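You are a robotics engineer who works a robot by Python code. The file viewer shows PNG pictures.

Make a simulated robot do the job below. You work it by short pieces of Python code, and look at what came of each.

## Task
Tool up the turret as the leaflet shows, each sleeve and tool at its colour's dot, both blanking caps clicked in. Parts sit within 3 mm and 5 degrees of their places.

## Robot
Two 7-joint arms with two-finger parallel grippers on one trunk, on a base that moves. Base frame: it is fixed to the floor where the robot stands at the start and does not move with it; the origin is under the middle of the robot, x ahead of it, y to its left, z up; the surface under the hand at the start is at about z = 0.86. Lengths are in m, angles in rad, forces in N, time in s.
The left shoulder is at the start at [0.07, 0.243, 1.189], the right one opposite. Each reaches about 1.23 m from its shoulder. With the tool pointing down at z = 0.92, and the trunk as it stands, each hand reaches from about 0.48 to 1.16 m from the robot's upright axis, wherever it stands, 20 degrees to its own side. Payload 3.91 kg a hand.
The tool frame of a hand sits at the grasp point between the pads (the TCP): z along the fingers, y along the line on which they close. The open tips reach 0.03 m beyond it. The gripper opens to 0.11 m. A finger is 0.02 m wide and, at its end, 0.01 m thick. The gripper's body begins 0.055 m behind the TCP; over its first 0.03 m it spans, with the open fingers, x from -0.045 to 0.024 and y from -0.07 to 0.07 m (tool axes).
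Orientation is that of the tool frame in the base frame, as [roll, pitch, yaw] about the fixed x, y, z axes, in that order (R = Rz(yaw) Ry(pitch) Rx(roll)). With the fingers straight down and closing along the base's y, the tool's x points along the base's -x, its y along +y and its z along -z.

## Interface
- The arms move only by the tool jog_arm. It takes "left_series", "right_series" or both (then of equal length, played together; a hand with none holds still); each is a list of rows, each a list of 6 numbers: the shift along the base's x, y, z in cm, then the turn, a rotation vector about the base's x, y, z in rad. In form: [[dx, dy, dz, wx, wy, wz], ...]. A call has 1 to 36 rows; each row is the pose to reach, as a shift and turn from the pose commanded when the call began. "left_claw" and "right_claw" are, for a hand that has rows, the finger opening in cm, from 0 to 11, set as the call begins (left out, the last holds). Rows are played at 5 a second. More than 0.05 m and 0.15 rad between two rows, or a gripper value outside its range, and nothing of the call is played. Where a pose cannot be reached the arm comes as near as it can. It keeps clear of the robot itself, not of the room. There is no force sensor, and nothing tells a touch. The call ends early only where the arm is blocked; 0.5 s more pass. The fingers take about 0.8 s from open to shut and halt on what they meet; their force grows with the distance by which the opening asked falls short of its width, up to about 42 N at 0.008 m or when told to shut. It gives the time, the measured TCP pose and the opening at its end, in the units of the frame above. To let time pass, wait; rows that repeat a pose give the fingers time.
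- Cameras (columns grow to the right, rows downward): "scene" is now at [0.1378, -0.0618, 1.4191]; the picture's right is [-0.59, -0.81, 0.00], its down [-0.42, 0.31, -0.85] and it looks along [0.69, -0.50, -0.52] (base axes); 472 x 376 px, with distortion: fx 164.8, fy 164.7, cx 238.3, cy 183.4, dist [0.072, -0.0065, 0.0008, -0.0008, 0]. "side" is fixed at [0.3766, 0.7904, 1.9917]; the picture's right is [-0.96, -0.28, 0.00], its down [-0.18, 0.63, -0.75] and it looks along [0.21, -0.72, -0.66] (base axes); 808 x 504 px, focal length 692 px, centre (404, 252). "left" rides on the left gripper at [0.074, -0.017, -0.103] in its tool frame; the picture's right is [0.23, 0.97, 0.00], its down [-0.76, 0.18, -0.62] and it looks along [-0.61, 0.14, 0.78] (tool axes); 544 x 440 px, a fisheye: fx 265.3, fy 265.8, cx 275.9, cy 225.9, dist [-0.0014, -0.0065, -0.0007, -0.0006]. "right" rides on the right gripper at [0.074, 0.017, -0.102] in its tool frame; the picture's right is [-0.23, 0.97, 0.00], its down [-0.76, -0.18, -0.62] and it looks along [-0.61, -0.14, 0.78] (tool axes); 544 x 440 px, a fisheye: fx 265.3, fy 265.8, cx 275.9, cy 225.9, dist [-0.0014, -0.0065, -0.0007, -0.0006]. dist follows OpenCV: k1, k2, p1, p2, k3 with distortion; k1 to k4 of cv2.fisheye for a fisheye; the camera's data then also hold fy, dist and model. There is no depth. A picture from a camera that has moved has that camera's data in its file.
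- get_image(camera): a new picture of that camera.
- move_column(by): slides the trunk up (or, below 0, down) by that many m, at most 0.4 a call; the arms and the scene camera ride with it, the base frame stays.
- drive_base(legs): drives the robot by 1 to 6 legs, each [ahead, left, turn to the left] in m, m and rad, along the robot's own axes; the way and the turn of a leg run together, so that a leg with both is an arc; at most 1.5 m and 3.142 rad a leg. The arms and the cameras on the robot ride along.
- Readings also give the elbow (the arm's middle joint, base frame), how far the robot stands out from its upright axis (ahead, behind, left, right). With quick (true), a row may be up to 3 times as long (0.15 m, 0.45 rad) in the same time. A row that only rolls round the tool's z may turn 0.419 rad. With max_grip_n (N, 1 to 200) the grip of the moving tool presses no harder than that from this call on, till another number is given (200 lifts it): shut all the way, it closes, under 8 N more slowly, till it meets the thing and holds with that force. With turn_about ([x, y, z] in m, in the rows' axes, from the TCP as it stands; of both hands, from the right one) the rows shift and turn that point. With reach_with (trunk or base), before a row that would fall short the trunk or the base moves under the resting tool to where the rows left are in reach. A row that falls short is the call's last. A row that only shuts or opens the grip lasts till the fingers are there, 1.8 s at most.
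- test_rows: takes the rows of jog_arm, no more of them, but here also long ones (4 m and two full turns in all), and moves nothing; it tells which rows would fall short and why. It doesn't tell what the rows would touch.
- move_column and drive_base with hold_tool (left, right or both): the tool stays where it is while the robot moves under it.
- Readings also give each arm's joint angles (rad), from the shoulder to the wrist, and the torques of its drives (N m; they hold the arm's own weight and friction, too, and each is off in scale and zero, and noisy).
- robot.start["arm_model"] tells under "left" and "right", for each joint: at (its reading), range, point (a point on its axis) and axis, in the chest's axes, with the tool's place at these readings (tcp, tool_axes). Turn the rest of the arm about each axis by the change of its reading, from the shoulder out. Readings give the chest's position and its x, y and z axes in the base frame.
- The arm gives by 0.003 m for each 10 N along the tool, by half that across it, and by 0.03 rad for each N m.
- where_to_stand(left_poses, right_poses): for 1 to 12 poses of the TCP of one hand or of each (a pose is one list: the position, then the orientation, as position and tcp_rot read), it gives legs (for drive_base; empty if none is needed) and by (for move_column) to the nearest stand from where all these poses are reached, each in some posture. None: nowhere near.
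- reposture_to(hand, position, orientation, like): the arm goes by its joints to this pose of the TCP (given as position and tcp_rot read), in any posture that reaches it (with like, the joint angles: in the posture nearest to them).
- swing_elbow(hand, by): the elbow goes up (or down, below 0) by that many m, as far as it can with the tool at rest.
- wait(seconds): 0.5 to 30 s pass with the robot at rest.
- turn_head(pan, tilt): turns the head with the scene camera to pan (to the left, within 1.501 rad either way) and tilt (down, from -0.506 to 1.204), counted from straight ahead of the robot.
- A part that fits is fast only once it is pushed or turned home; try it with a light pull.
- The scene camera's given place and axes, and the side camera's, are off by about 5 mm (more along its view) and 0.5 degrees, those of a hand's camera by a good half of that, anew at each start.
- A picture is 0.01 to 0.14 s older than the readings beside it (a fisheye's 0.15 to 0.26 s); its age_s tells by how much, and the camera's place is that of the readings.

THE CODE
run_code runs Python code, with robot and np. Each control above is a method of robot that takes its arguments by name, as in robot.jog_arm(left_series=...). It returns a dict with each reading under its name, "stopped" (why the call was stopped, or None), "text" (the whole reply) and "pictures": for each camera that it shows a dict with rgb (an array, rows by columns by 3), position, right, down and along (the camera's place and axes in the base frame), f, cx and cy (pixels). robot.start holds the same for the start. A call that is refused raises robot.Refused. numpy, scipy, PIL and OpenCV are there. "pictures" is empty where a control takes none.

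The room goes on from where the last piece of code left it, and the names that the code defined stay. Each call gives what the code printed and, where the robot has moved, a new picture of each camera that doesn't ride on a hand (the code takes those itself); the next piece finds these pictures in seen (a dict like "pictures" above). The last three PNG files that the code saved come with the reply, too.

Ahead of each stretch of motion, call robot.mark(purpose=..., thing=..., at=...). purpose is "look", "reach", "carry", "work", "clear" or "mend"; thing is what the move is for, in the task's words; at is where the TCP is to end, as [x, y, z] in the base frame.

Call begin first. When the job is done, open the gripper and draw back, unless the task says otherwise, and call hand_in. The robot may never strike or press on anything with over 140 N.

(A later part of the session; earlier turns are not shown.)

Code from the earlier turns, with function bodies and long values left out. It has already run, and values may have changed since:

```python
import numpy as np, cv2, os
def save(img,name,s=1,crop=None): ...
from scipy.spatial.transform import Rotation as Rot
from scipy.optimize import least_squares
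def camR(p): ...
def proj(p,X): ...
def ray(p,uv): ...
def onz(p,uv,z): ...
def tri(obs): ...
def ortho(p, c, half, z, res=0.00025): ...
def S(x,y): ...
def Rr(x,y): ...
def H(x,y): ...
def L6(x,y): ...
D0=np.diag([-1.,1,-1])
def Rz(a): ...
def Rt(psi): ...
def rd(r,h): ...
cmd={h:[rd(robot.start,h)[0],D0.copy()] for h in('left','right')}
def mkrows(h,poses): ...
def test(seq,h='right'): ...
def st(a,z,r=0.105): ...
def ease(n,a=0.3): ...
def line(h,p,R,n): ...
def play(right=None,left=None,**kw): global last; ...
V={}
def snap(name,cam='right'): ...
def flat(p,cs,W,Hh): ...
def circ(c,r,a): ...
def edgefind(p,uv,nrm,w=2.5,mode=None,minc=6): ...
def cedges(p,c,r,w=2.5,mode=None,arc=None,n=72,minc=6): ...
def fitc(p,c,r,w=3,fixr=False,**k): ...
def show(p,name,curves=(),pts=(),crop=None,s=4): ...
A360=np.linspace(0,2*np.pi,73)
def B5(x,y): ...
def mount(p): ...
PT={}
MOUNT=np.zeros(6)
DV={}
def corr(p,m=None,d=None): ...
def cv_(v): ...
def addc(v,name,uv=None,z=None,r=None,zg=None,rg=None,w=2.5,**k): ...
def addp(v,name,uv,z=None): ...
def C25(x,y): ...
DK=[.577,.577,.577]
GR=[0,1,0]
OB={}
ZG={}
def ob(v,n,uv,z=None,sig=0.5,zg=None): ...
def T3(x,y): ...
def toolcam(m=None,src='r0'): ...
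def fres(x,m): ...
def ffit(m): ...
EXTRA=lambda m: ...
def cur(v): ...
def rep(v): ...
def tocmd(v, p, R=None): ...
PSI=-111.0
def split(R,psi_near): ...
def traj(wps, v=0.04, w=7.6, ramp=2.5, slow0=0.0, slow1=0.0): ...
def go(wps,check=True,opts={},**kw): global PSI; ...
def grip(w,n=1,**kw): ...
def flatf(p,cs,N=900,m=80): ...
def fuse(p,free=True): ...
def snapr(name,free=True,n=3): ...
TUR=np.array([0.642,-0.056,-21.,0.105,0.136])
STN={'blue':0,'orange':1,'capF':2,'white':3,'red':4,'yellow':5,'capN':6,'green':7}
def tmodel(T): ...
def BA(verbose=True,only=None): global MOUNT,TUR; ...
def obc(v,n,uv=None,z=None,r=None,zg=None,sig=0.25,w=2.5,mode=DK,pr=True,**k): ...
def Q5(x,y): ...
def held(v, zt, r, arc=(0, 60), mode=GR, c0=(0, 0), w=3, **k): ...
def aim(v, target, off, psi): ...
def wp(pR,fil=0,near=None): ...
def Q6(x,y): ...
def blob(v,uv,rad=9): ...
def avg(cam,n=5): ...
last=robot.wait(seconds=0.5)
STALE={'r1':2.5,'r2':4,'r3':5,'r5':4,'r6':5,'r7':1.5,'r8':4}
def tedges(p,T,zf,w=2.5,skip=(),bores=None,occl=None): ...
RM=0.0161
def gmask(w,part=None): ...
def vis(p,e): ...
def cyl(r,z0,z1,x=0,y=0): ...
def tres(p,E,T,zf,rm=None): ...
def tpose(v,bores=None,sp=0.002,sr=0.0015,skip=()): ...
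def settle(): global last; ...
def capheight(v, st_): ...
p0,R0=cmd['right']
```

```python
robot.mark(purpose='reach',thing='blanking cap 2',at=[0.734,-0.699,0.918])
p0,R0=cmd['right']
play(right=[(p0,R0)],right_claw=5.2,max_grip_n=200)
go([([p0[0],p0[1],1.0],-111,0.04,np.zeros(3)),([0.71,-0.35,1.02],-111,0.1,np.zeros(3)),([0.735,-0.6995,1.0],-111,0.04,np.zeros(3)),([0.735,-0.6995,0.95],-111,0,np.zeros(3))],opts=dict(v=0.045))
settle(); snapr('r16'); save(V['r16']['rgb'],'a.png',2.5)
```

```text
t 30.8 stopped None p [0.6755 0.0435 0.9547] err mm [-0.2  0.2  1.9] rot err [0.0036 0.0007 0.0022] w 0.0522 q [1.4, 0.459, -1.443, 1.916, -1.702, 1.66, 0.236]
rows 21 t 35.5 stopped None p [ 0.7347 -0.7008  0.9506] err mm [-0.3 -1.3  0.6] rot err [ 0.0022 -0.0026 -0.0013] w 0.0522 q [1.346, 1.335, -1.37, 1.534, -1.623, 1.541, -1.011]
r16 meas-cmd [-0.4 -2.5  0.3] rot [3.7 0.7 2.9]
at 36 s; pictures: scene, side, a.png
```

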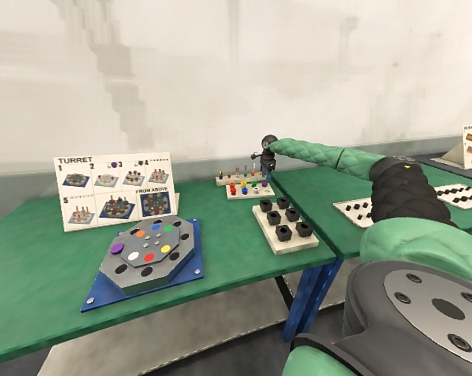

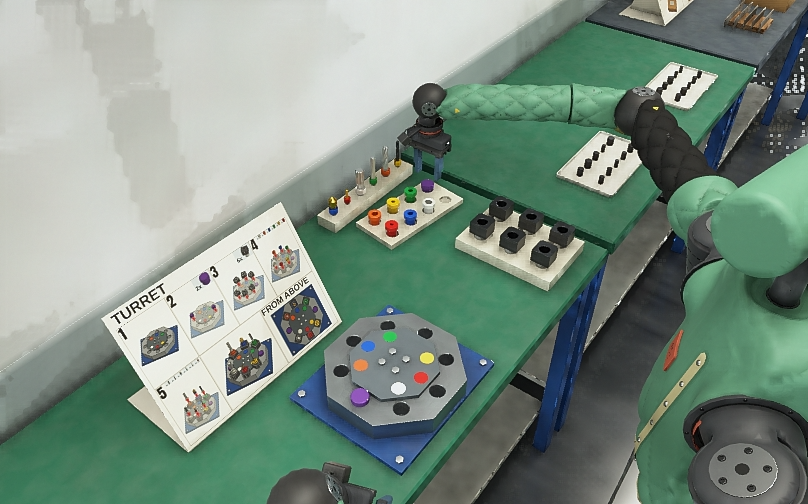

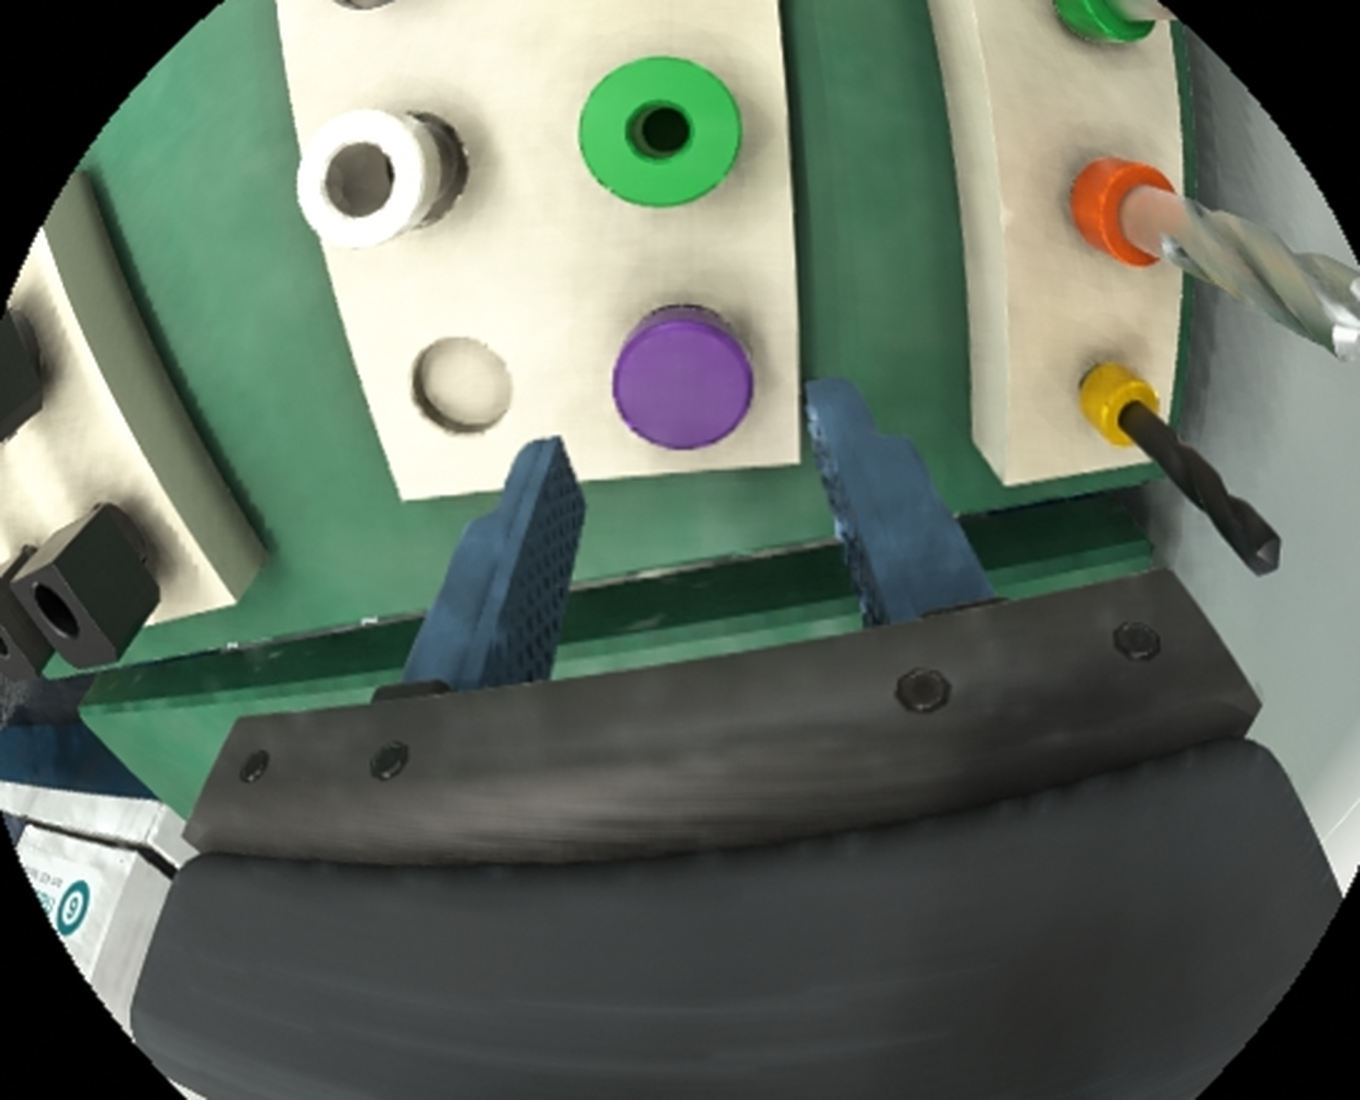

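```python
for v in V:
    if v[0]=='r': fuse(V[v],False)
def snapr(name,n=3):
    p=snap(name); ims=[p['rgb'].astype(float)]+[robot.get_image(camera='right')['pictures']['right']['rgb'].astype(float) for i in range(n-1)]
    p['rgb']=np.round(np.mean(ims,0)).astype(np.uint8); fuse(p,False); DV.pop(name,None)
    print(name,'meas-cmd',np.round(p['moff']*1e3,1),'rot',np.round(Rot.from_matrix(cur(name)[1]@p['cmd'][1].T).as_rotvec()*1e3,1)); return p
for k in [k for k in OB if k[0] in('r5','r6','r7') and ZG[k[1]]=='face']: del OB[k]
for k in [k for k in OB if ZG[k[1]]=='face']: del OB[k]
ZF=0.9215; TV=['r5','r6','r7','r12','r13','r14','r15']
SIGP,SIGR=0.0006,0.0012
from scipy.sparse import lil_matrix
def BA(only=None,quiet=False):
    global MOUNT,TUR,ZF,RM
    vs=sorted({v for v,n in OB}|set(TV)); ns=sorted({n for v,n in OB}); gs=sorted({ZG[n] for n in ns})
    x0=np.r_[MOUNT,np.concatenate([DV.get(v,np.zeros(6)) for v in vs]),np.concatenate([PT[n] for n in ns]),[np.mean([PT[n][2] for n in ns if ZG[n]==g]) for g in gs],TUR*[1,1,.01,1,1],ZF,RM]
    iv=6; ip=iv+6*len(vs); ig=ip+3*len(ns); it=ig+len(gs); gi=np.array([gs.index(ZG[n]) for n in ns])
    byv={v:[(ns.index(n),*OB[(vv,n)]) for vv,n in OB if vv==v] for v in vs}
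    byv={v:(np.array([a[0] for a in l],int),np.array([a[1] for a in l]).reshape(-1,2),np.array([a[2] for a in l])) for v,l in byv.items()}
    Es={v:[(k,i,e[::3]) for k,i,e in V[v]['E']] for v in TV}
    sv=np.array([[SIGP*STALE.get(v,1)]*3+[SIGR*(1.5 if v in STALE else 1)]*3 for v in vs])
    rob=lambda e:np.sign(e)*np.sqrt(4*np.log1p(e*e/4))
    def fv(x,i,raw=False):
        v=vs[i]; I,uv,sg=byv[v]; p=corr(V[v],x[:6],x[iv+6*i:iv+6*i+6]); o=[]
        e=proj(p,x[ip:ig].reshape(-1,3)[I])-uv if len(I) else np.zeros((0,2))
        t=tres(p,Es[v],x[it:it+5]/[1,1,.01,1,1],x[it+5],x[it+6]) if v in TV else np.zeros(0)
        return (e,t) if raw else np.r_[rob(e/sg[:,None]).ravel(),rob(t/0.4)]
    def fp(x):
        X=x[ip:ig].reshape(-1,3)
        return np.r_[x[:3]/0.003,x[3:6]/0.005,(x[iv:ip].reshape(-1,6)/sv).ravel(),(X[:,2]-x[ig:it][gi])/0.0002,(x[ig:]-x0[ig:])/0.05,EXTRA(x[:6])]
    f=lambda x:np.concatenate([fv(x,i) for i in range(len(vs))]+[fp(x)])
    def jac(x):
        B=[]
        for i,v in enumerate(vs):
            r0=fv(x,i); J=np.zeros((len(r0),len(x))); cols=list(range(6))+list(range(iv+6*i,iv+6*i+6))+[ip+3*j+k for j in byv[v][0] for k in range(3)]+(list(range(it,it+7)) if v in TV else [])
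            for c in cols: y=x.copy(); y[c]+=1e-6; J[:,c]=(fv(y,i)-r0)/1e-6
            B.append(J)
        r0=fp(x); J=np.zeros((len(r0),len(x)))
        for c in range(len(x)): y=x.copy(); y[c]+=1e-6; J[:,c]=(fp(y)-r0)/1e-6
        return np.vstack(B+[J])
    s=least_squares(f,x0,jac,x_scale=1e-3,ftol=1e-5,max_nfev=20); x=s.x; MOUNT=x[:6].copy(); TUR=x[it:it+5]/[1,1,.01,1,1]; ZF=x[it+5]; RM=x[it+6]
    for i,v in enumerate(vs): DV[v]=x[iv+6*i:iv+6*i+6].copy()
    for i,n in enumerate(ns): PT[n]=x[ip+3*i:ip+3*i+3].copy()
    for i,v in enumerate(vs):
        if not quiet and(only is None or v in only):
            e,t=fv(x,i,True); I,uv,sg=byv[v]; print(v,'n',len(I),len(t),'rms %.2f'%np.sqrt((np.r_[e.ravel(),t]**2).mean()),'dv',np.round(DV[v]*1e3,1),[(ns[j],np.round(q,1).tolist()) for j,q,s_ in zip(I,e,sg) if np.abs(q).max()>2.5*s_])
    print('mount',np.round(MOUNT*1e3,2),'cost',round(2*s.cost,1),'dof',len(s.fun)-len(x),'fingers',np.round(ffit(MOUNT)*1e3,1))
    print('z',{g:round(float(z),4) for g,z in zip(gs,x[ig:it])},'TUR',TUR,'ZF %.4f RM %.4f'%(ZF,RM))
    for n,xy in tmodel(TUR).items(): PT[n]=np.r_[xy,ZF]
for v in('r4','r16'):
    obc(v,'s_white',r=.009,w=4); obc(v,'s_green',r=.006,w=4); obc(v,'capB',r=.0175,mode=GR,arc=(0,80),sig=.4,w=4)
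obc('r16','hFR',C25(55,608),r=.013,sig=.5); obc('r4','hFR',H(80,560),r=.013,sig=.5)
ob('r16','sr1',C25(402,501));ob('r16','sr2',C25(800,463));ob('r16','tr1',C25(1005,486));ob('r16','hr1',C25(235,604))
ob('r4','sr2',H(842,422),sig=.7);ob('r4','tr1',H(985,443),sig=.7);ob('r4','hr1',H(271,544),sig=.7)
BA()
print('capB',PT['capB'])
sd=avg('side')
print('yellow tip',tri([(sd,S(350,85)),(cv_('r16'),C25(1268,553))]))
print('orange tip',tri([(sd,S(302,104)),(cv_('r16'),C25(1355,330))]))
c=toolcam()
for uv in(C25(1170,568),C25(1262,705),C25(238,717),C25(183,835)):
    d=ray(c,uv)[0]; print([c['position']+d*(z-c['position'][2])/d[2] for z in(-.055,-.07)])
```

```text
r4 s_white [ 0.7084 -0.6069  0.9047] d [0.5 0.3] r 9.20 rms 0.06 n 72
r4 s_green [ 0.7678 -0.6431  0.9047] d [1. 0.] r 6.30 rms 0.09 n 64
r4 capB [ 0.7354 -0.6998  0.8956] d [ 0.9 -0.7] r 17.93 rms 0.10 n 69
r16 s_white [ 0.7073 -0.607   0.9047] d [-0.6  0.3] r 9.17 rms 0.09 n 72
r16 s_green [ 0.7662 -0.6424  0.9047] d [-0.7  0.7] r 6.69 rms 0.16 n 61
r16 capB [ 0.7339 -0.6992  0.8956] d [-0.6 -0. ] r 17.96 rms 0.08 n 72
r16 hFR [ 0.5212 -0.6085  0.9393] d [ 1.1 -0.3] r 11.77 rms 0.28 n 61
r4 hFR [ 0.5222 -0.6078  0.9393] d [2.1 0.3] r 11.98 rms 0.39 n 64
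r0 n 18 0 rms 0.36 dv [-0.  -0.   0.1 -0.1 -0.2  0.8] []
r1 n 11 0 rms 0.13 dv [ 0.8 -0.1 -1.8 -0.2  0.3 -0.8] []
r12 n 0 54 rms 0.16 dv [-0.2 -0.4 -0.5  0.  -0.3 -0.1] []
r13 n 0 48 rms 0.18 dv [ 0.9 -0.1 -0.  -0.1 -0.6 -0.1] []
r14 n 0 52 rms 0.20 dv [-0.1 -0.4  0.1 -0.3  0.  -0.4] []
r15 n 0 54 rms 0.20 dv [-0.6  0.7 -0.   0.7  0.5 -0.4] []
r16 n 8 0 rms 0.19 dv [ 0.3  0.   0.3  0.3 -0.3 -0.5] []
r2 n 12 0 rms 0.17 dv [-0.4  0.2 -0.3 -0.2 -1.8 -0.8] []
r3 n 7 0 rms 0.17 dv [1.1 0.5 1.7 0.4 0.3 0.5] []
r4 n 7 0 rms 0.29 dv [-0.4  0.  -0.1  0.1  1.   0.1] []
r5 n 2 85 rms 0.17 dv [-1.8  1.5 -1.1 -0.7 -1.   1.2] []
r6 n 2 65 rms 0.23 dv [-0.4  0.2  0.9 -0.8 -0.6  0.6] []
r7 n 1 54 rms 0.18 dv [0.3 0.5 0.9 0.2 1.  0.5] []
mount [ 0.28  6.04  4.04  2.58 -0.14  0.9 ] cost 139.1 dof 510 fingers [ 0.4  9.3  0.  24.6  0.6]
z {'bolt': 0.8877, 'cap': 0.8977, 'hr': 0.8949, 'ht': 0.9401, 'sl': 0.9068, 'sr': 0.8784, 'tr': 0.8949} TUR [  0.639   -0.0498 -21.1856   0.1015   0.1313] ZF 0.9255 RM 0.0155
capB [ 0.7343 -0.6988  0.8977]
yellow tip (array([ 0.851 , -0.7838,  0.9596]), [array([-0. ,  0.4]), array([0.8, 1.3])])
orange tip (array([ 0.8641, -0.7181,  0.9797]), [array([0.3, 1.2]), array([5.2, 4.2])])
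[array([ 0.0168,  0.0599, -0.055 ]), array([ 0.0324,  0.0461, -0.07  ])]
[array([-0.0215,  0.0939, -0.055 ]), array([ 0.006 ,  0.0694, -0.07  ])]
[array([ 0.0174, -0.0632, -0.055 ]), array([ 0.0328, -0.0386, -0.07  ])]
[array([-0.0197, -0.1224, -0.055 ]), array([ 0.0073, -0.0793, -0.07  ])]
at 36 s; pictures: none, as the robot has not moved
```

```python
f=fitc(cv_('r16'),[*PT['capB'][:2],0.899],.0175,mode=GR,arc=(0,80),w=3); print(f['c'],f['r'])
go([wp(aim('r16',f['c'],[0,0,0.0168],-111))],opts=dict(v=0.02,ramp=1.5))
grip(0)
snapr('r17')
f=held('r17',.0168,.0175,n=40); print(f['t'],f['r'])
robot.mark(purpose='carry',thing='blanking cap 2',at=[0.600,-0.152,0.95])
p0=cmd['right'][0]; Z3=np.zeros(3)
go([([p0[0],p0[1],1.0],-111,0.04,Z3),([0.68,-0.45,1.015],-111,0.1,Z3),([0.5995,-0.152,1.015],-111,0.035,Z3),([0.5995,-0.152,0.982],-111,0,Z3)],opts=dict(v=0.045,slow0=0.012))
settle(); snapr('r18'); save(V['r18']['rgb'],'a.png',2.5)
```

```text
[ 0.7346 -0.6985  0.899 ] 0.01766907073860154
rows 4 t 37.8 stopped None p [ 0.7346 -0.6948  0.9158] err mm [-0.2  1.3  0.6] rot err [0.0065 0.0013 0.0041] w 0.0522 q [1.304, 1.328, -1.381, 1.536, -1.632, 1.492, -1.0]
t 38.9 stopped None p [ 0.7346 -0.6947  0.9158] err mm [-0.2  1.4  0.6] rot err [-0.0019 -0.0011  0.0031] w 0.034 q [1.304, 1.328, -1.381, 1.541, -1.641, 1.491, -0.997]
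r17 meas-cmd [-0.7  0.2  1.1] rot [-2.1 -1.7  3.1]
[-0.002   0.0001  0.0168] 0.01733432284715304
rows 19 t 43.7 stopped None p [ 0.5999 -0.1506  0.9826] err mm [0.4 1.4 0.6] rot err [-0.0012  0.0054 -0.0003] w 0.034 q [1.396, 0.86, -1.393, 2.224, -1.637, 1.674, 0.145]
r18 meas-cmd [0.6 0.8 1.1] rot [-2.1  4.5 -0.5]
at 44 s; pictures: scene, side, a.png
```

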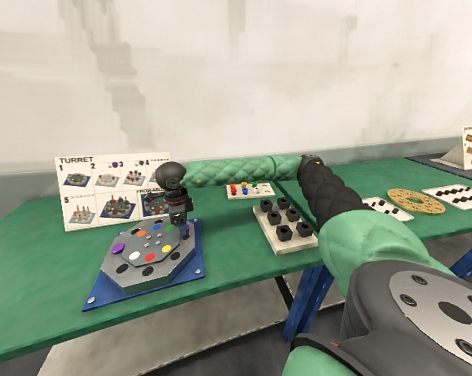

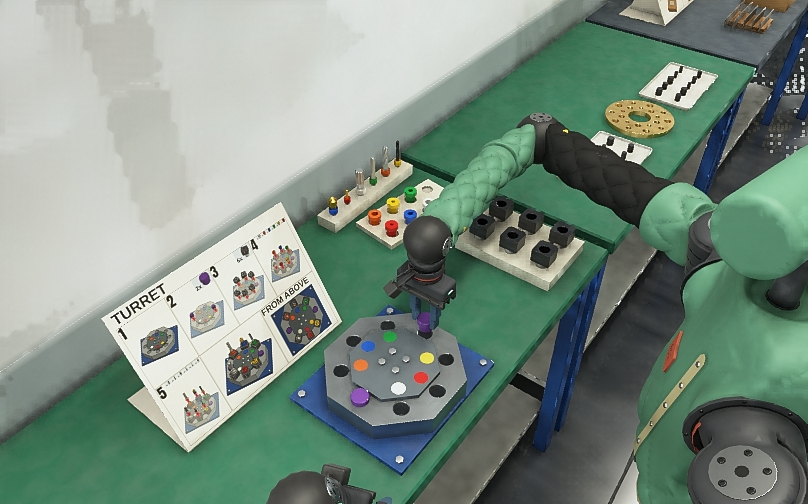

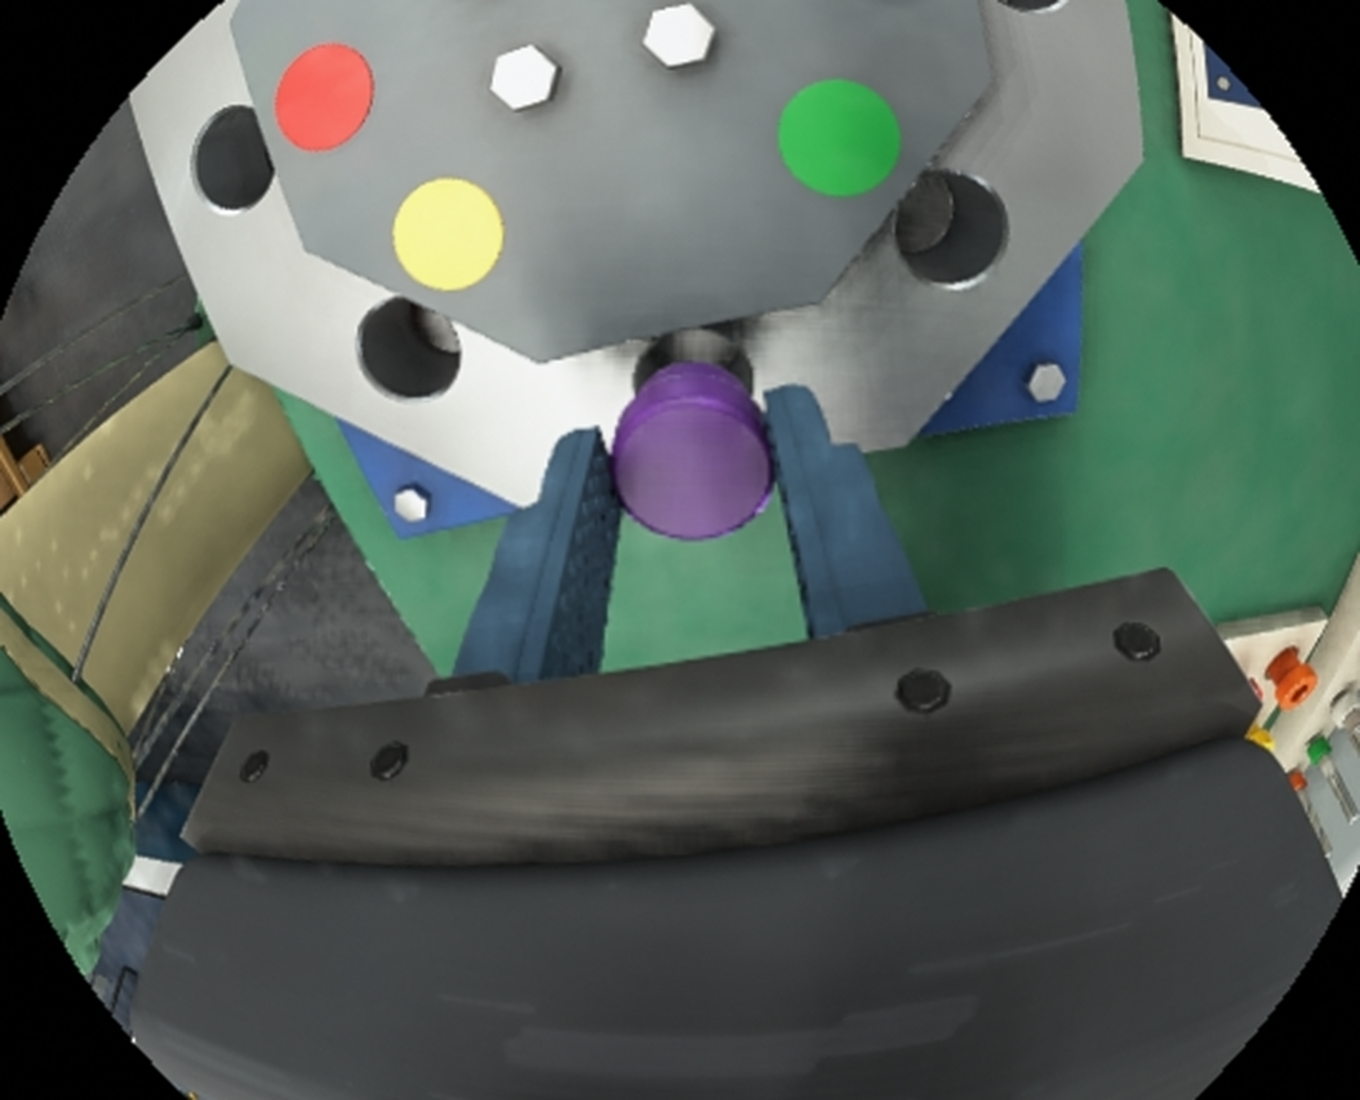

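```python
TUR=np.array([0.6372,-0.0543,-21.18,0.1047,0.135]); ZF=0.9215
TX=np.array([0.0161,0.067,0.011,0.087,0.0145]) # mouth r, dot ring, hub height, hub apothem, dot r
DOTS=['blue','orange','white','red','yellow','green']
def udir(a): a=np.radians(a); return np.array([np.cos(a),np.sin(a)])
def hullmask(p,X,m,grow=2):
    X=X[((X-p['position'])@p['along'])>0.0]
    if len(X)<3: return m
    t=np.zeros_like(m); cv2.fillConvexPoly(t,cv2.convexHull(np.int32(np.round(proj(p,X)))),255); t=cv2.dilate(t,np.ones((2*grow+1,2*grow+1))); m=m.copy(); m[t>0]=0; return m
OCC={}  # name -> points of things standing on the turret
def tedges(p,w=2.5,occ=True):
    T=TUR; out=[]; p=dict(p)
    if occ:
        for X in p.get('occ',[]): p['mask']=hullmask(p,X,p['mask'])
    hv=np.array([np.r_[T[:2]+TX[3]/np.cos(np.pi/8)*udir(T[2]+22.5+45*i),ZF+TX[2]] for i in range(8)])
    ov=np.array([np.r_[T[:2]+T[4]/np.cos(np.pi/8)*udir(T[2]+22.5+45*i),ZF] for i in range(8)])
    for kind,vv in(('l',ov),('h',hv)):
        for i in range(8):
            a,b=vv[i-1],vv[i]; u=np.linspace(.06,.94,36 if kind=='l' else 24)[:,None]; X=a+(b-a)*u
            ok0=((X-p['position'])@p['along'])>0.02
            if kind=='h' and (p['position'][:2]-T[:2])@udir(T[2]+45*i)>TX[3]-0.01: continue
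            uv=proj(p,X); t=proj(p,X+(b-a)*.01)-uv; nr=np.c_[t[:,1],-t[:,0]]; nr/=np.linalg.norm(nr,axis=1)[:,None]
            e,ok=edgefind(p,uv,nr,w,None,5); ok&=ok0&vis(p,e)
            if ok.sum()>3: out.append((kind,i,e[ok]))
    for n in DOTS:
        e=cedges(p,np.r_[T[:2]+TX[1]*udir(T[2]+45*STN[n]),ZF+TX[2]],TX[4],w,None,n=36,minc=8); e=e[vis(p,e)]
        if len(e)>5: out.append(('d',STN[n],e))
    q=dict(p); q['mask']=hullmask(p,np.vstack([hv[i-1]*(1-u)+hv[i]*u for i in range(8) for u in np.linspace(0,1,5)]),p['mask'],1)
    for n in STN:
        if n in p.get('filled',()): continue
        e=cedges(p,np.r_[T[:2]+T[3]*udir(T[2]+45*STN[n]),ZF],TX[0],w,DK,arc=(180,75),n=30,minc=8); e=e[vis(q,e)]
        if len(e)>5: out.append(('c',STN[n],e))
    return out
def tres(p,E,T,zf,tx):
    D=ray(p,np.vstack([e for _,_,e in E])); k=np.concatenate([[kk]*len(e) for kk,_,e in E]); a=np.radians(T[2]+45*np.concatenate([[i]*len(e) for _,i,e in E]))
    z=zf+tx[2]*((k=='h')|(k=='d')); t=(z-p['position'][2])/D[:,2]; X=p['position'][:2]+D[:,:2]*t[:,None]-T[:2]; U=np.c_[np.cos(a),np.sin(a)]
    r=np.where(k=='l',(X*U).sum(1)-T[4],np.where(k=='h',(X*U).sum(1)-tx[3],np.where(k=='d',np.linalg.norm(X-U*tx[1],axis=1)-tx[4],np.linalg.norm(X-U*T[3],axis=1)-tx[0])))
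    return r*265/t
def tpose(v,sp=0.002,sr=0.0015,ws=(5,3,2)):
    d=np.zeros(6)
    for w in ws:
        E=tedges(corr(V[v],None,d),w)
        def f(d):
            e=tres(corr(V[v],None,d),E,TUR,ZF,TX)/0.5; return np.r_[np.sign(e)*np.sqrt(np.log1p(e*e))*0.5,d[:3]/sp,d[3:]/sr]
        d=least_squares(f,d,x_scale=1e-3).x
    DV[v]=d; V[v]['E']=E; e=tres(cv_(v),E,TUR,ZF,TX); print(v,'dv',np.round(d*1e3,1),'n',len(e),'med px %.2f'%np.median(np.abs(e)),'tcp',cur(v)[0])
def BA(only=None,quiet=False):
    global MOUNT,TUR,ZF,TX
    vs=sorted({v for v,n in OB}|set(TV)); ns=sorted({n for v,n in OB}); gs=sorted({ZG[n] for n in ns})
    x0=np.r_[MOUNT,np.concatenate([DV.get(v,np.zeros(6)) for v in vs]),np.concatenate([PT[n] for n in ns]),[np.mean([PT[n][2] for n in ns if ZG[n]==g]) for g in gs],TUR*[1,1,.01,1,1],ZF,TX]
    iv=6; ip=iv+6*len(vs); ig=ip+3*len(ns); it=ig+len(gs); gi=np.array([gs.index(ZG[n]) for n in ns])
    byv={v:[(ns.index(n),*OB[(vv,n)]) for vv,n in OB if vv==v] for v in vs}
    byv={v:(np.array([a[0] for a in l],int),np.array([a[1] for a in l]).reshape(-1,2),np.array([a[2] for a in l])) for v,l in byv.items()}
    Es={v:[(k,i,e[::3]) for k,i,e in V[v]['E']] for v in TV}
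    sv=np.array([[SIGP*STALE.get(v,1)]*3+[SIGR*(1.5 if v in STALE else 1)]*3 for v in vs])
    rob=lambda e:np.sign(e)*np.sqrt(4*np.log1p(e*e/4))
    def fv(x,i,raw=False):
        v=vs[i]; I,uv,sg=byv[v]; p=corr(V[v],x[:6],x[iv+6*i:iv+6*i+6])
        e=proj(p,x[ip:ig].reshape(-1,3)[I])-uv if len(I) else np.zeros((0,2))
        t=tres(p,Es[v],x[it:it+5]/[1,1,.01,1,1],x[it+5],x[it+6:]) if v in TV else np.zeros(0)
        return (e,t) if raw else np.r_[rob(e/sg[:,None]).ravel(),rob(t/0.4)]
    def fp(x):
        X=x[ip:ig].reshape(-1,3)
        return np.r_[x[:3]/0.003,x[3:6]/0.005,(x[iv:ip].reshape(-1,6)/sv).ravel(),(X[:,2]-x[ig:it][gi])/0.0002,(x[ig:]-x0[ig:])/0.05,EXTRA(x[:6])]
    f=lambda x:np.concatenate([fv(x,i) for i in range(len(vs))]+[fp(x)])
    def jac(x):
        B=[]
        for i,v in enumerate(vs):
            r0=fv(x,i); J=np.zeros((len(r0),len(x))); cols=list(range(6))+list(range(iv+6*i,iv+6*i+6))+[ip+3*j+k for j in byv[v][0] for k in range(3)]+(list(range(it,len(x))) if v in TV else [])
            for c in cols: y=x.copy(); y[c]+=1e-6; J[:,c]=(fv(y,i)-r0)/1e-6
            B.append(J)
        r0=fp(x); J=np.zeros((len(r0),len(x)))
        for c in range(len(x)): y=x.copy(); y[c]+=1e-6; J[:,c]=(fp(y)-r0)/1e-6
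        return np.vstack(B+[J])
    s=least_squares(f,x0,jac,x_scale=1e-3,ftol=1e-5,max_nfev=20); x=s.x; MOUNT=x[:6].copy(); TUR=x[it:it+5]/[1,1,.01,1,1]; ZF=x[it+5]; TX=x[it+6:].copy()
    for i,v in enumerate(vs): DV[v]=x[iv+6*i:iv+6*i+6].copy()
    for i,n in enumerate(ns): PT[n]=x[ip+3*i:ip+3*i+3].copy()
    for i,v in enumerate(vs):
        if not quiet and(only is None or v in only):
            e,t=fv(x,i,True); I,uv,sg=byv[v]; print(v,'n',len(I),len(t),'rms %.2f'%np.sqrt((np.r_[e.ravel(),t]**2).mean()),'dv',np.round(DV[v]*1e3,1),[(ns[j],np.round(q,1).tolist()) for j,q,s_ in zip(I,e,sg) if np.abs(q).max()>2.5*s_])
    print('mount',np.round(MOUNT*1e3,2),'cost',round(2*s.cost,1),'dof',len(s.fun)-len(x),'fingers',np.round(ffit(MOUNT)*1e3,1))
    print('z',{g:round(float(z),4) for g,z in zip(gs,x[ig:it])},'TUR',TUR,'ZF %.4f'%ZF,'TX',np.round(TX*1e3,2))
    for n,xy in tmodel(TUR).items(): PT[n]=np.r_[xy,ZF]
p=cv_('r18'); 
for n,uv in(('red',(324,97)),('yellow',(448,233)),('green',(839,138))):
    f=fitc(p,onz(p,C25(*uv),ZF+.011)[0],.0145,w=4); print(n,f['c'],f['r'],np.linalg.norm(f['c'][:2]-TUR[:2]))
for uv in((541,362),(820,303),(304,249),(990,85)): X=onz(p,C25(*uv),ZF+.011)[0]; print(X,np.linalg.norm(X[:2]-TUR[:2])*np.cos(np.pi/8))
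for uv in((1145,160),(907,445),(228,364)): X=onz(p,C25(*uv),ZF)[0]; print(X,np.linalg.norm(X[:2]-TUR[:2])*np.cos(np.pi/8))
```

```text
red [ 0.5773 -0.032   0.9325] 0.013908426774096306 0.06396872883311795
yellow [ 0.5781 -0.0815  0.9325] 0.013847149960366243 0.0650442821506596
green [ 0.6642 -0.115   0.9325] 0.013781045056462384 0.06637790270176404
[ 0.5754 -0.1215  0.9325] 0.08434414639386784
[ 0.6399 -0.147   0.9325] 0.08570854736244995
[ 0.5466 -0.0572  0.9325] 0.08372541353105697
[ 0.703  -0.1192  0.9325] 0.08539830907435787
[ 0.7438 -0.1562  0.9215] 0.13628233247396057
[ 0.6416 -0.2011  0.9215] 0.1356448401091116
[ 0.492  -0.0582  0.9215] 0.13419813367002592
at 44 s; pictures: none, as the robot has not moved
```

```python
TUR=np.array([0.6378,-0.0555,-21.18,0.1047,0.135]); TX=np.array([0.0161,0.0652,0.011,0.0847,0.0138])
V['r18']['mask']=gmask(.034,cyl(.018,.013,.045,-.001)); V['r18']['filled']=['capF']
for v in('r7','r12','r13','r14','r15'): V[v]['filled']=['capF']
TV=['r5','r6','r7','r12','r13','r14','r15','r18']
for it_ in range(2):
    for v in TV: tpose(v,ws=(5,3,2) if it_==0 else(4,2,2))
    BA(quiet=it_==0)
show(V['r18'],'a.png',pts=[e for _,_,e in V['r18']['E']],crop=(30,0,480,240),s=3.4)
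pa,Ra=cur('r18'); print('bore in tool',Ra.T@(PT['b_capN']-pa))
for v in('r6','r13','r15','r18'):
    for zt in(.0132,.015,.0168): f=held(v,zt,.0175,n=40,w=3); print(v,f['t'],round(f['r'],5),end=' | ')
    print()
for v in('r12','r13','r15'): pa,Ra=cur(v); print(v,'bore in tool',Ra.T@(PT['b_capF']-pa))
save(np.hstack([show(V[v],None,crop=(235,125,320,225),s=9) for v in('r6','r18')]),'b.png')
```

```text
r5 dv [-0.5 -0.   0.3 -0.3 -0.1  0.4] n 224 med px 0.16 tcp [0.6791 0.0426 1.0218]
r6 dv [ 0.7 -1.3  1.2 -0.4 -0.2  0.5] n 168 med px 0.14 tcp [0.6775 0.0425 0.9793]
r7 dv [ 1.1 -0.9  0.7  0.1  0.   0.8] n 143 med px 0.14 tcp [0.6768 0.0435 0.9612]
r12 dv [ 0.7 -1.8 -1.1  0.1 -0.1  0.1] n 138 med px 0.14 tcp [0.6759 0.0422 0.9522]
r13 dv [ 1.8 -1.6 -0.5  0.2  0.1  0.4] n 125 med px 0.12 tcp [0.6755 0.0419 0.9506]
r14 dv [ 0.7 -1.9 -0.6  0.1 -0.1 -0.3] n 137 med px 0.17 tcp [0.6754 0.0422 0.9488]
r15 dv [ 0.2 -0.7 -0.5  0.2  0.1  0.3] n 138 med px 0.12 tcp [0.6755 0.0422 0.9529]
r18 dv [ 0.1 -0.2  0.5 -0.3  1.3  0.3] n 357 med px 0.25 tcp [ 0.6001 -0.1514  0.9836]
mount [ 0.12  5.96  3.85  2.41  1.34 -2.24] cost 212.9 dof 583 fingers [ 0.5  9.4 -0.  24.5  0.6]
z {'bolt': 0.8823, 'cap': 0.8977, 'hr': 0.8951, 'ht': 0.9403, 'sl': 0.9069, 'sr': 0.8785, 'tr': 0.895} TUR [  0.6372  -0.0544 -20.9911   0.1047   0.1352] ZF 0.9214 TX [15.89 65.7  10.66 85.24 13.96]
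r5 dv [-1.3  1.3  0.7 -0.2 -0.2  0.3] n 225 med px 0.15 tcp [0.6783 0.0439 1.0222]
r6 dv [-0.1 -0.   1.4 -0.4 -0.3  0. ] n 167 med px 0.12 tcp [0.6767 0.0438 0.9796]
r7 dv [0.3 0.4 1.  0.1 0.2 0.6] n 143 med px 0.11 tcp [0.6759 0.0448 0.9616]
r12 dv [-0.1 -0.5 -0.8 -0.1 -0.2 -0.3] n 138 med px 0.10 tcp [0.675  0.0436 0.9525]
r13 dv [ 1.  -0.2 -0.3 -0.  -0.2 -0.1] n 125 med px 0.12 tcp [0.6747 0.0433 0.9508]
r14 dv [-0.1 -0.6 -0.3 -0.1 -0.1 -0.5] n 137 med px 0.11 tcp [0.6746 0.0436 0.9492]
r15 dv [-0.6  0.7 -0.2 -0.  -0.1 -0.1] n 138 med px 0.11 tcp [0.6747 0.0435 0.9533]
r18 dv [-0.3  0.4  0.7  0.4  0.8  0.1] n 358 med px 0.18 tcp [ 0.5997 -0.1508  0.9838]
r0 n 18 0 rms 0.35 dv [-0.  -0.1  0.1 -0.2 -0.2  0.8] []
r1 n 11 0 rms 0.13 dv [ 0.8 -0.2 -1.8 -0.3  0.3 -0.8] []
r12 n 0 46 rms 0.16 dv [-0.1 -0.4 -0.7 -0.2 -0.6 -0.2] []
r13 n 0 42 rms 0.19 dv [ 0.9 -0.2 -0.2 -0.1 -0.6  0.3] []
r14 n 0 46 rms 0.24 dv [-0.  -0.5 -0.2 -0.4 -0.2 -0.7] []
r15 n 0 46 rms 0.24 dv [-0.5  0.6 -0.1  0.4  0.2 -0.2] []
r16 n 8 0 rms 0.19 dv [ 0.3  0.2  0.2  0.4 -0.3 -0.6] []
r18 n 0 123 rms 0.43 dv [-0.2  0.3  0.7  0.8  1.2  0.1] []
r2 n 12 0 rms 0.17 dv [-0.5  0.2 -0.2 -0.2 -1.9 -0.9] []
r3 n 7 0 rms 0.17 dv [1.  0.5 1.7 0.4 0.3 0.4] []
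r4 n 7 0 rms 0.28 dv [-0.4 -0.  -0.1  0.1  1.   0.1] []
r5 n 2 77 rms 0.24 dv [-1.5  1.3  0.6 -0.3 -1.   0.7] []
r6 n 2 58 rms 0.25 dv [-0.2  0.1  1.5 -0.9 -0.8  0.4] []
r7 n 1 48 rms 0.21 dv [ 0.3  0.5  1.  -0.2  0.7  1. ] []
mount [ 0.13  6.1   3.73  2.55  1.28 -2.16] cost 238.3 dof 584 fingers [ 0.4  9.4 -0.  24.3  0.6]
z {'bolt': 0.8827, 'cap': 0.8979, 'hr': 0.8952, 'ht': 0.9405, 'sl': 0.907, 'sr': 0.8787, 'tr': 0.8951} TUR [  0.6372  -0.0543 -20.9991   0.1046   0.1352] ZF 0.9217 TX [15.93 65.74 10.51 85.3  13.97]
bore in tool [-0.0009  0.0007  0.0621]
r6 [-0.0005 -0.0002  0.0132] 0.01738 | r6 [-0.0015 -0.0004  0.015 ] 0.01764 | Traceback (most recent call last):
  File "code35", line 12, in <module>
    for zt in(.0132,.015,.0168): f=held(v,zt,.0175,n=40,w=3); print(v,f['t'],round(f['r'],5),end=' | ')
                                   ~~~~^^^^^^^^^^^^^^^^^^^^^
  File "code17", line 80, in held
    f=fitc(q,[-c0[0],c0[1],-zt],r,w=w,mode=mode,arc=arc,**k); f['t']=D0@f['c']; f['q']=q; return f
                                                                        ~^^^^^
TypeError: 'NoneType' object is not subscriptable
at 44 s; pictures: a.png
```

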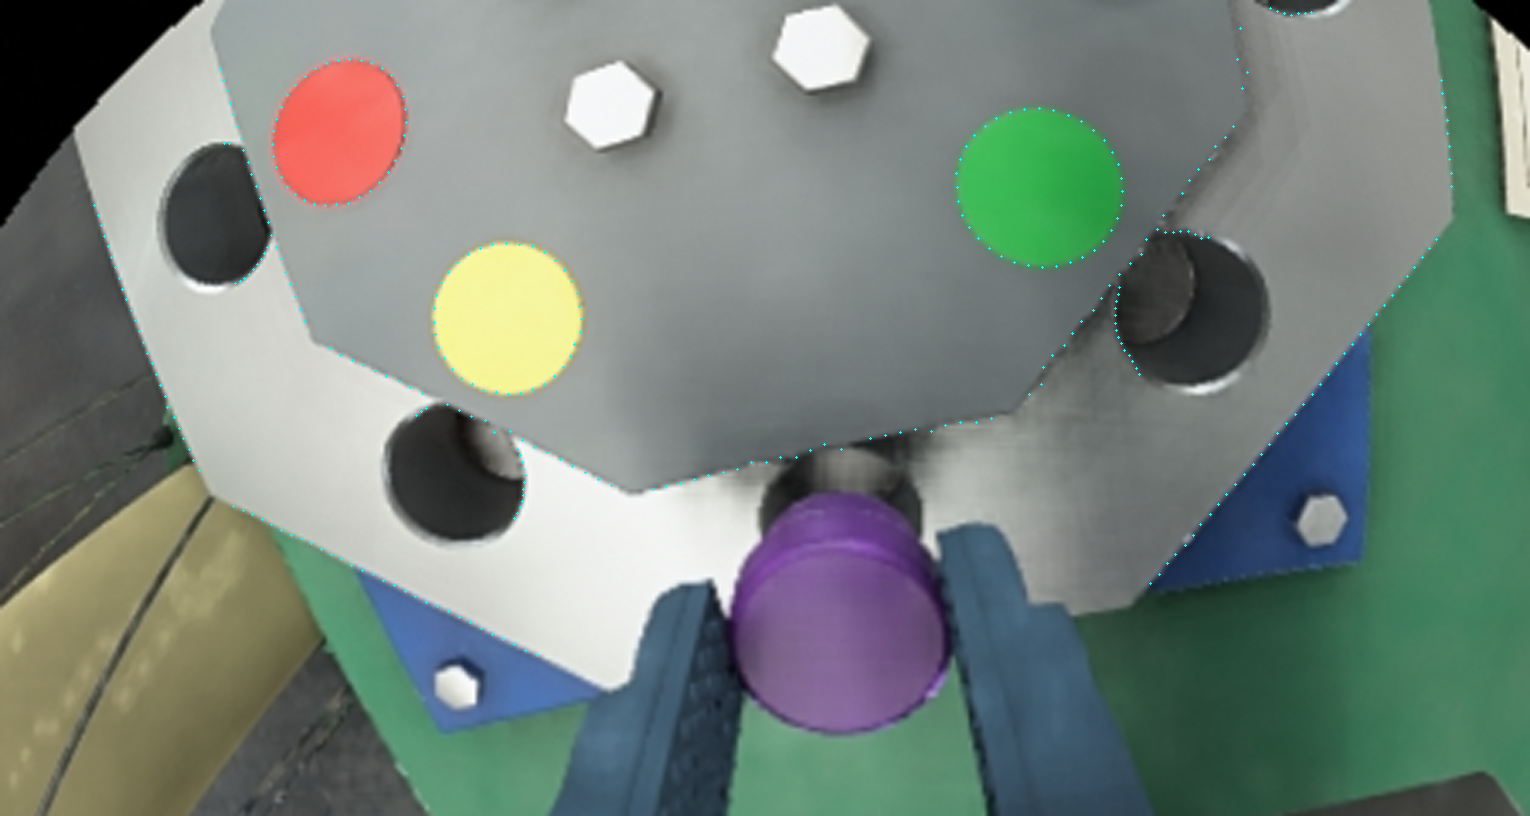

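```python
def tcam(v):
    q=dict(toolcam()); q['rgb']=V[v]['rgb']; q['position']=D0@q['position']
    for kk in('right','down','along'): q[kk]=D0@q[kk]
    return q
def held(v,zt,r,arc=(0,60),mode=GR,c0=(0,0),w=3,**k):
    q=tcam(v); f=fitc(q,[-c0[0],c0[1],-zt],r,w=w,mode=mode,arc=arc,**k)
    if f is None: return dict(t=None,r=0,e=np.zeros((0,2)),rms=9)
    f['t']=D0@f['c']; f['q']=q; return f
for v in('r12','r13','r15'): pa,Ra=cur(v); print(v,'bore in tool',Ra.T@(PT['b_capF']-pa))
for v,zt,x in(('r6',.0132,0),('r12',.0132,0),('r12',.012,0),('r18',.0168,-.002),('r18',.0155,-.001),('r18',.018,-.003)):
    f=held(v,zt,.0174,n=60,arc=(0,65),c0=(x,0),w=2,mode=None); g=held(v,zt+.0275,.015,arc=(180,45),mode=None,n=40,c0=(x,0),w=2.5,fixr=True); print(v,f['t'],round(f['r'],5),round(f['rms'],2),'stub',g['t'])
save(np.hstack([show(V[v],None,crop=(235,125,320,225),s=9) for v in('r6','r18')]),'b.png')
```

```text
r12 bore in tool [-0.0003 -0.0002  0.031 ]
r13 bore in tool [-0.0001  0.0001  0.0293]
r15 bore in tool [-0.0004  0.0001  0.0316]
r6 [-0.0004 -0.0002  0.0132] 0.01745 0.1 stub [-0.0006 -0.0002  0.0407]
r12 [-0.0008 -0.0004  0.0132] 0.01601 0.12 stub [-0.0005 -0.0018  0.0407]
r12 [0.0037 0.0004 0.012 ] 0.01957 0.18 stub [ 0.0001 -0.0032  0.0395]
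r18 [-0.0022 -0.      0.0168] 0.01729 0.13 stub [-0.0024  0.0001  0.0443]
r18 [-0.0014  0.0001  0.0155] 0.01711 0.13 stub [-0.002   0.0002  0.043 ]
r18 [-0.0028 -0.0002  0.018 ] 0.01747 0.13 stub [-0.0029 -0.      0.0455]
at 44 s; pictures: b.png
```

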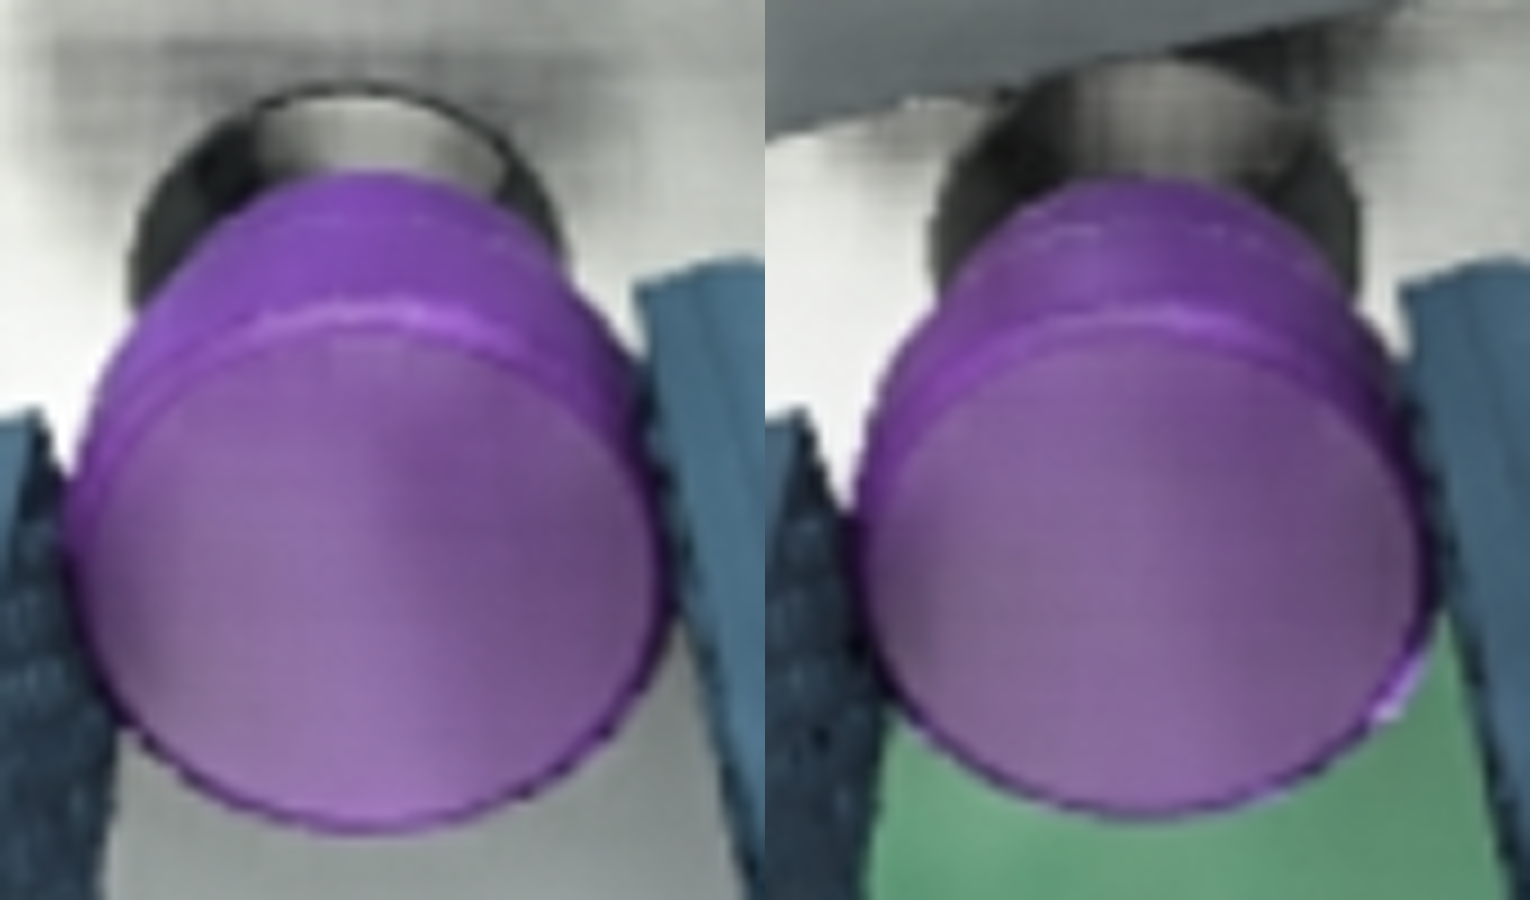

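```python
offc=np.array([-0.0022,0.0,0.0445])
go([wp(aim('r18',PT['b_capN']+[0,0,0.003],offc,-111))],opts=dict(v=0.01,ramp=1.5))
def look(v,like=None,mask=None,tp=True):
    settle(); snapr(v)
    if like:
        for k in('mask','filled','occ'):
            if k in V[like]: V[v][k]=V[like][k]
    if mask is not None: V[v]['mask']=mask
    if tp: tpose(v)
def miss(v,target,off):
    pa,Ra=cur(v); d=pa+Ra@np.array(off)-target; print(v,'part - target, mm',np.round(d*1e3,2),'tilt mrad',np.round(split(Ra,PSI)[1][:2]*1e3,1),'psi %.2f'%split(Ra,PSI)[0]); return d
look('r19','r18'); miss('r19',PT['b_capN'],offc)
show(cv_('r19'),'a.png',curves=[circ(PT['b_capN'],TX[0],A360)],crop=(225,115,330,225),s=9)
```

```text
rows 3 t 45.2 stopped None p [ 0.6001 -0.1498  0.9671] err mm [-0.2  1.3 -0.3] rot err [-0.0015 -0.0002 -0.0007] w 0.034 q [1.377, 0.862, -1.405, 2.225, -1.672, 1.656, 0.143]
r19 meas-cmd [0.1 0.2 1.4] rot [-1.7 -1.4 -0.2]
r19 dv [ 0.1  0.4 -0.1  0.4  1.3 -0.2] n 325 med px 0.20 tcp [ 0.6003 -0.1504  0.9686]
r19 part - target, mm [ 0.08 -0.49  2.47] tilt mrad [ 0.  -5.8] psi -111.00
at 46 s; pictures: scene, side, a.png
```

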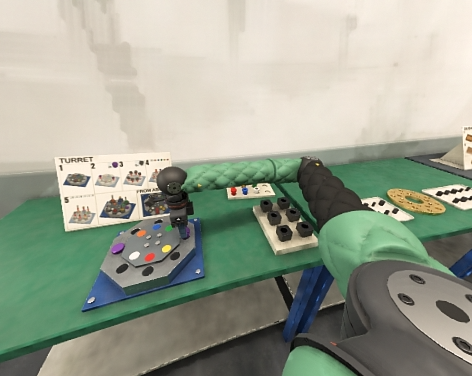

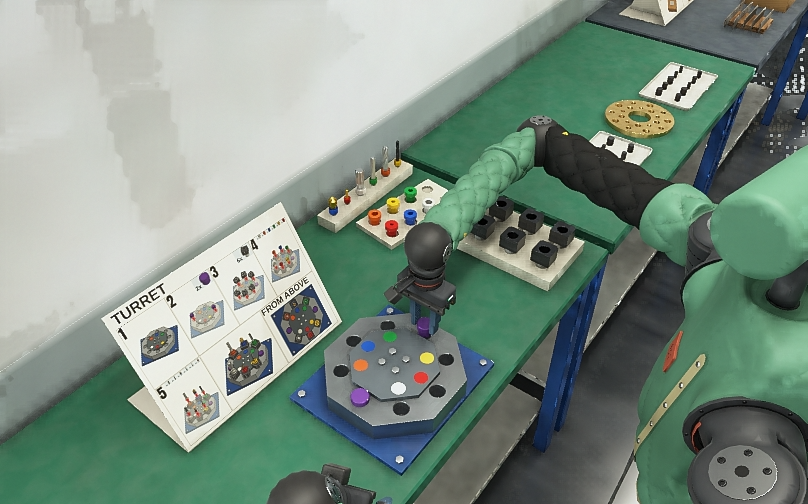

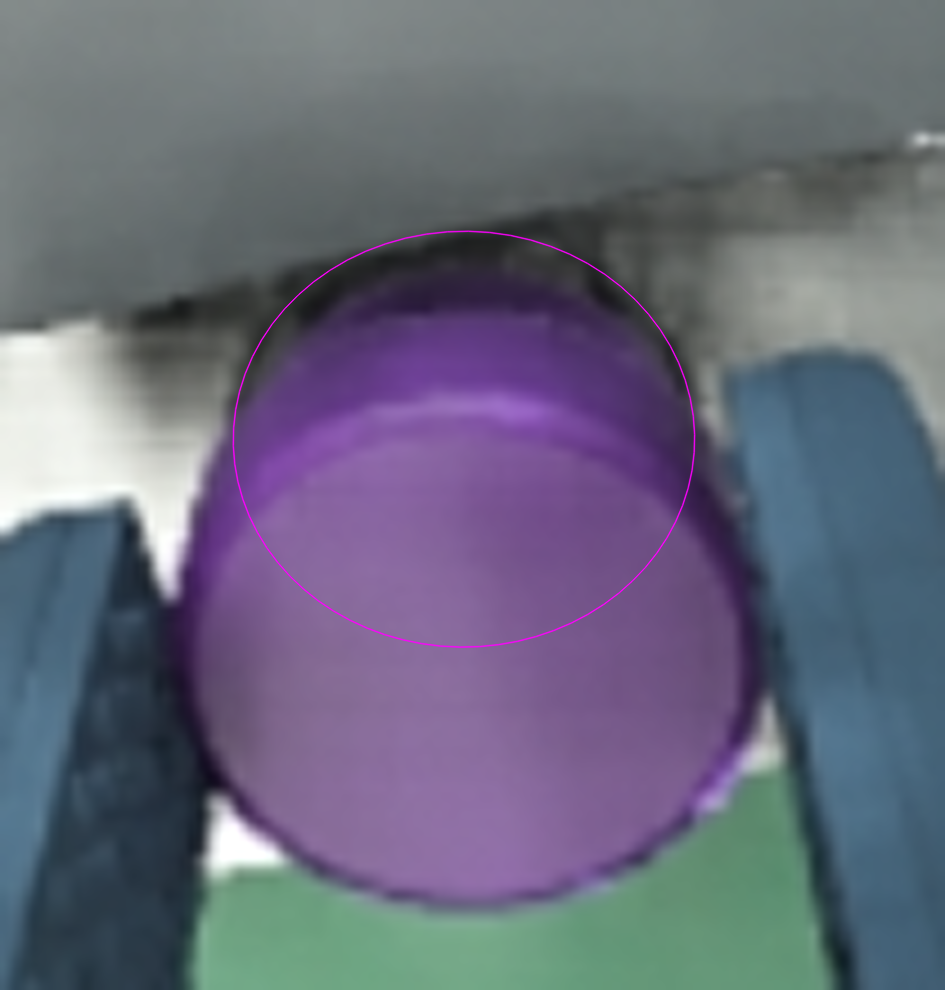

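```python
p0,R0=cmd['right']; d=np.array([0.0,0.0005,0]); R1=Rot.from_rotvec([0,0.003,0]).as_matrix()@R0
r=play(right=[(p0+d+[0,0,-.002],R0),(p0+d+[0,0,-.005],R0),(p0+d+[0,0,-.009],R1)])
ez=r['right_position'][2]-cmd['right'][0][2]
if ez<0.003:
    robot.mark(purpose='work',thing='blanking cap 2: press home',at=[0.600,-0.150,0.951])
    p1=cmd['right'][0].copy()
    play(right=[(p1+[0,0,-z],R1) for z in(.004,.008,.013,.018,.0215,.022)])
    look('r20','r18'); print(last['right_position'],last['right_joint torques']); 
    capheight('r20','capN')
    save(V['r20']['rgb'],'a.png',6,(200,110,360,240))
```

```text
t 46.8 stopped None p [ 0.5995 -0.1503  0.9592] err mm [-0.8  0.3  0.8] rot err [-0.0015 -0.0032 -0.0007] w 0.034 q [1.367, 0.862, -1.41, 2.225, -1.686, 1.649, 0.143]
t 48.3 stopped None p [ 0.5997 -0.1502  0.9502] err mm [-0.6  0.4 13.8] rot err [-0.0006  0.0018  0.0033] w 0.034 q [1.363, 0.86, -1.431, 2.215, -1.696, 1.632, 0.133]
r20 meas-cmd [-0.1  0.6 14.2] rot [-0.   1.2  2.5]
r20 dv [0.6 0.2 0.3 0.2 0.3 0.2] n 305 med px 0.19 tcp [ 0.6007 -0.1498  0.9508]
[0.5997, -0.1502, 0.9502] [23.57, 6.64, 1.58, -2.81, -0.4, -0.2, -0.21]
r20 cap top over face mm 12.0 [-0.      0.0781  0.0015  0.0853]
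at 49 s; pictures: scene, side, a.png
```

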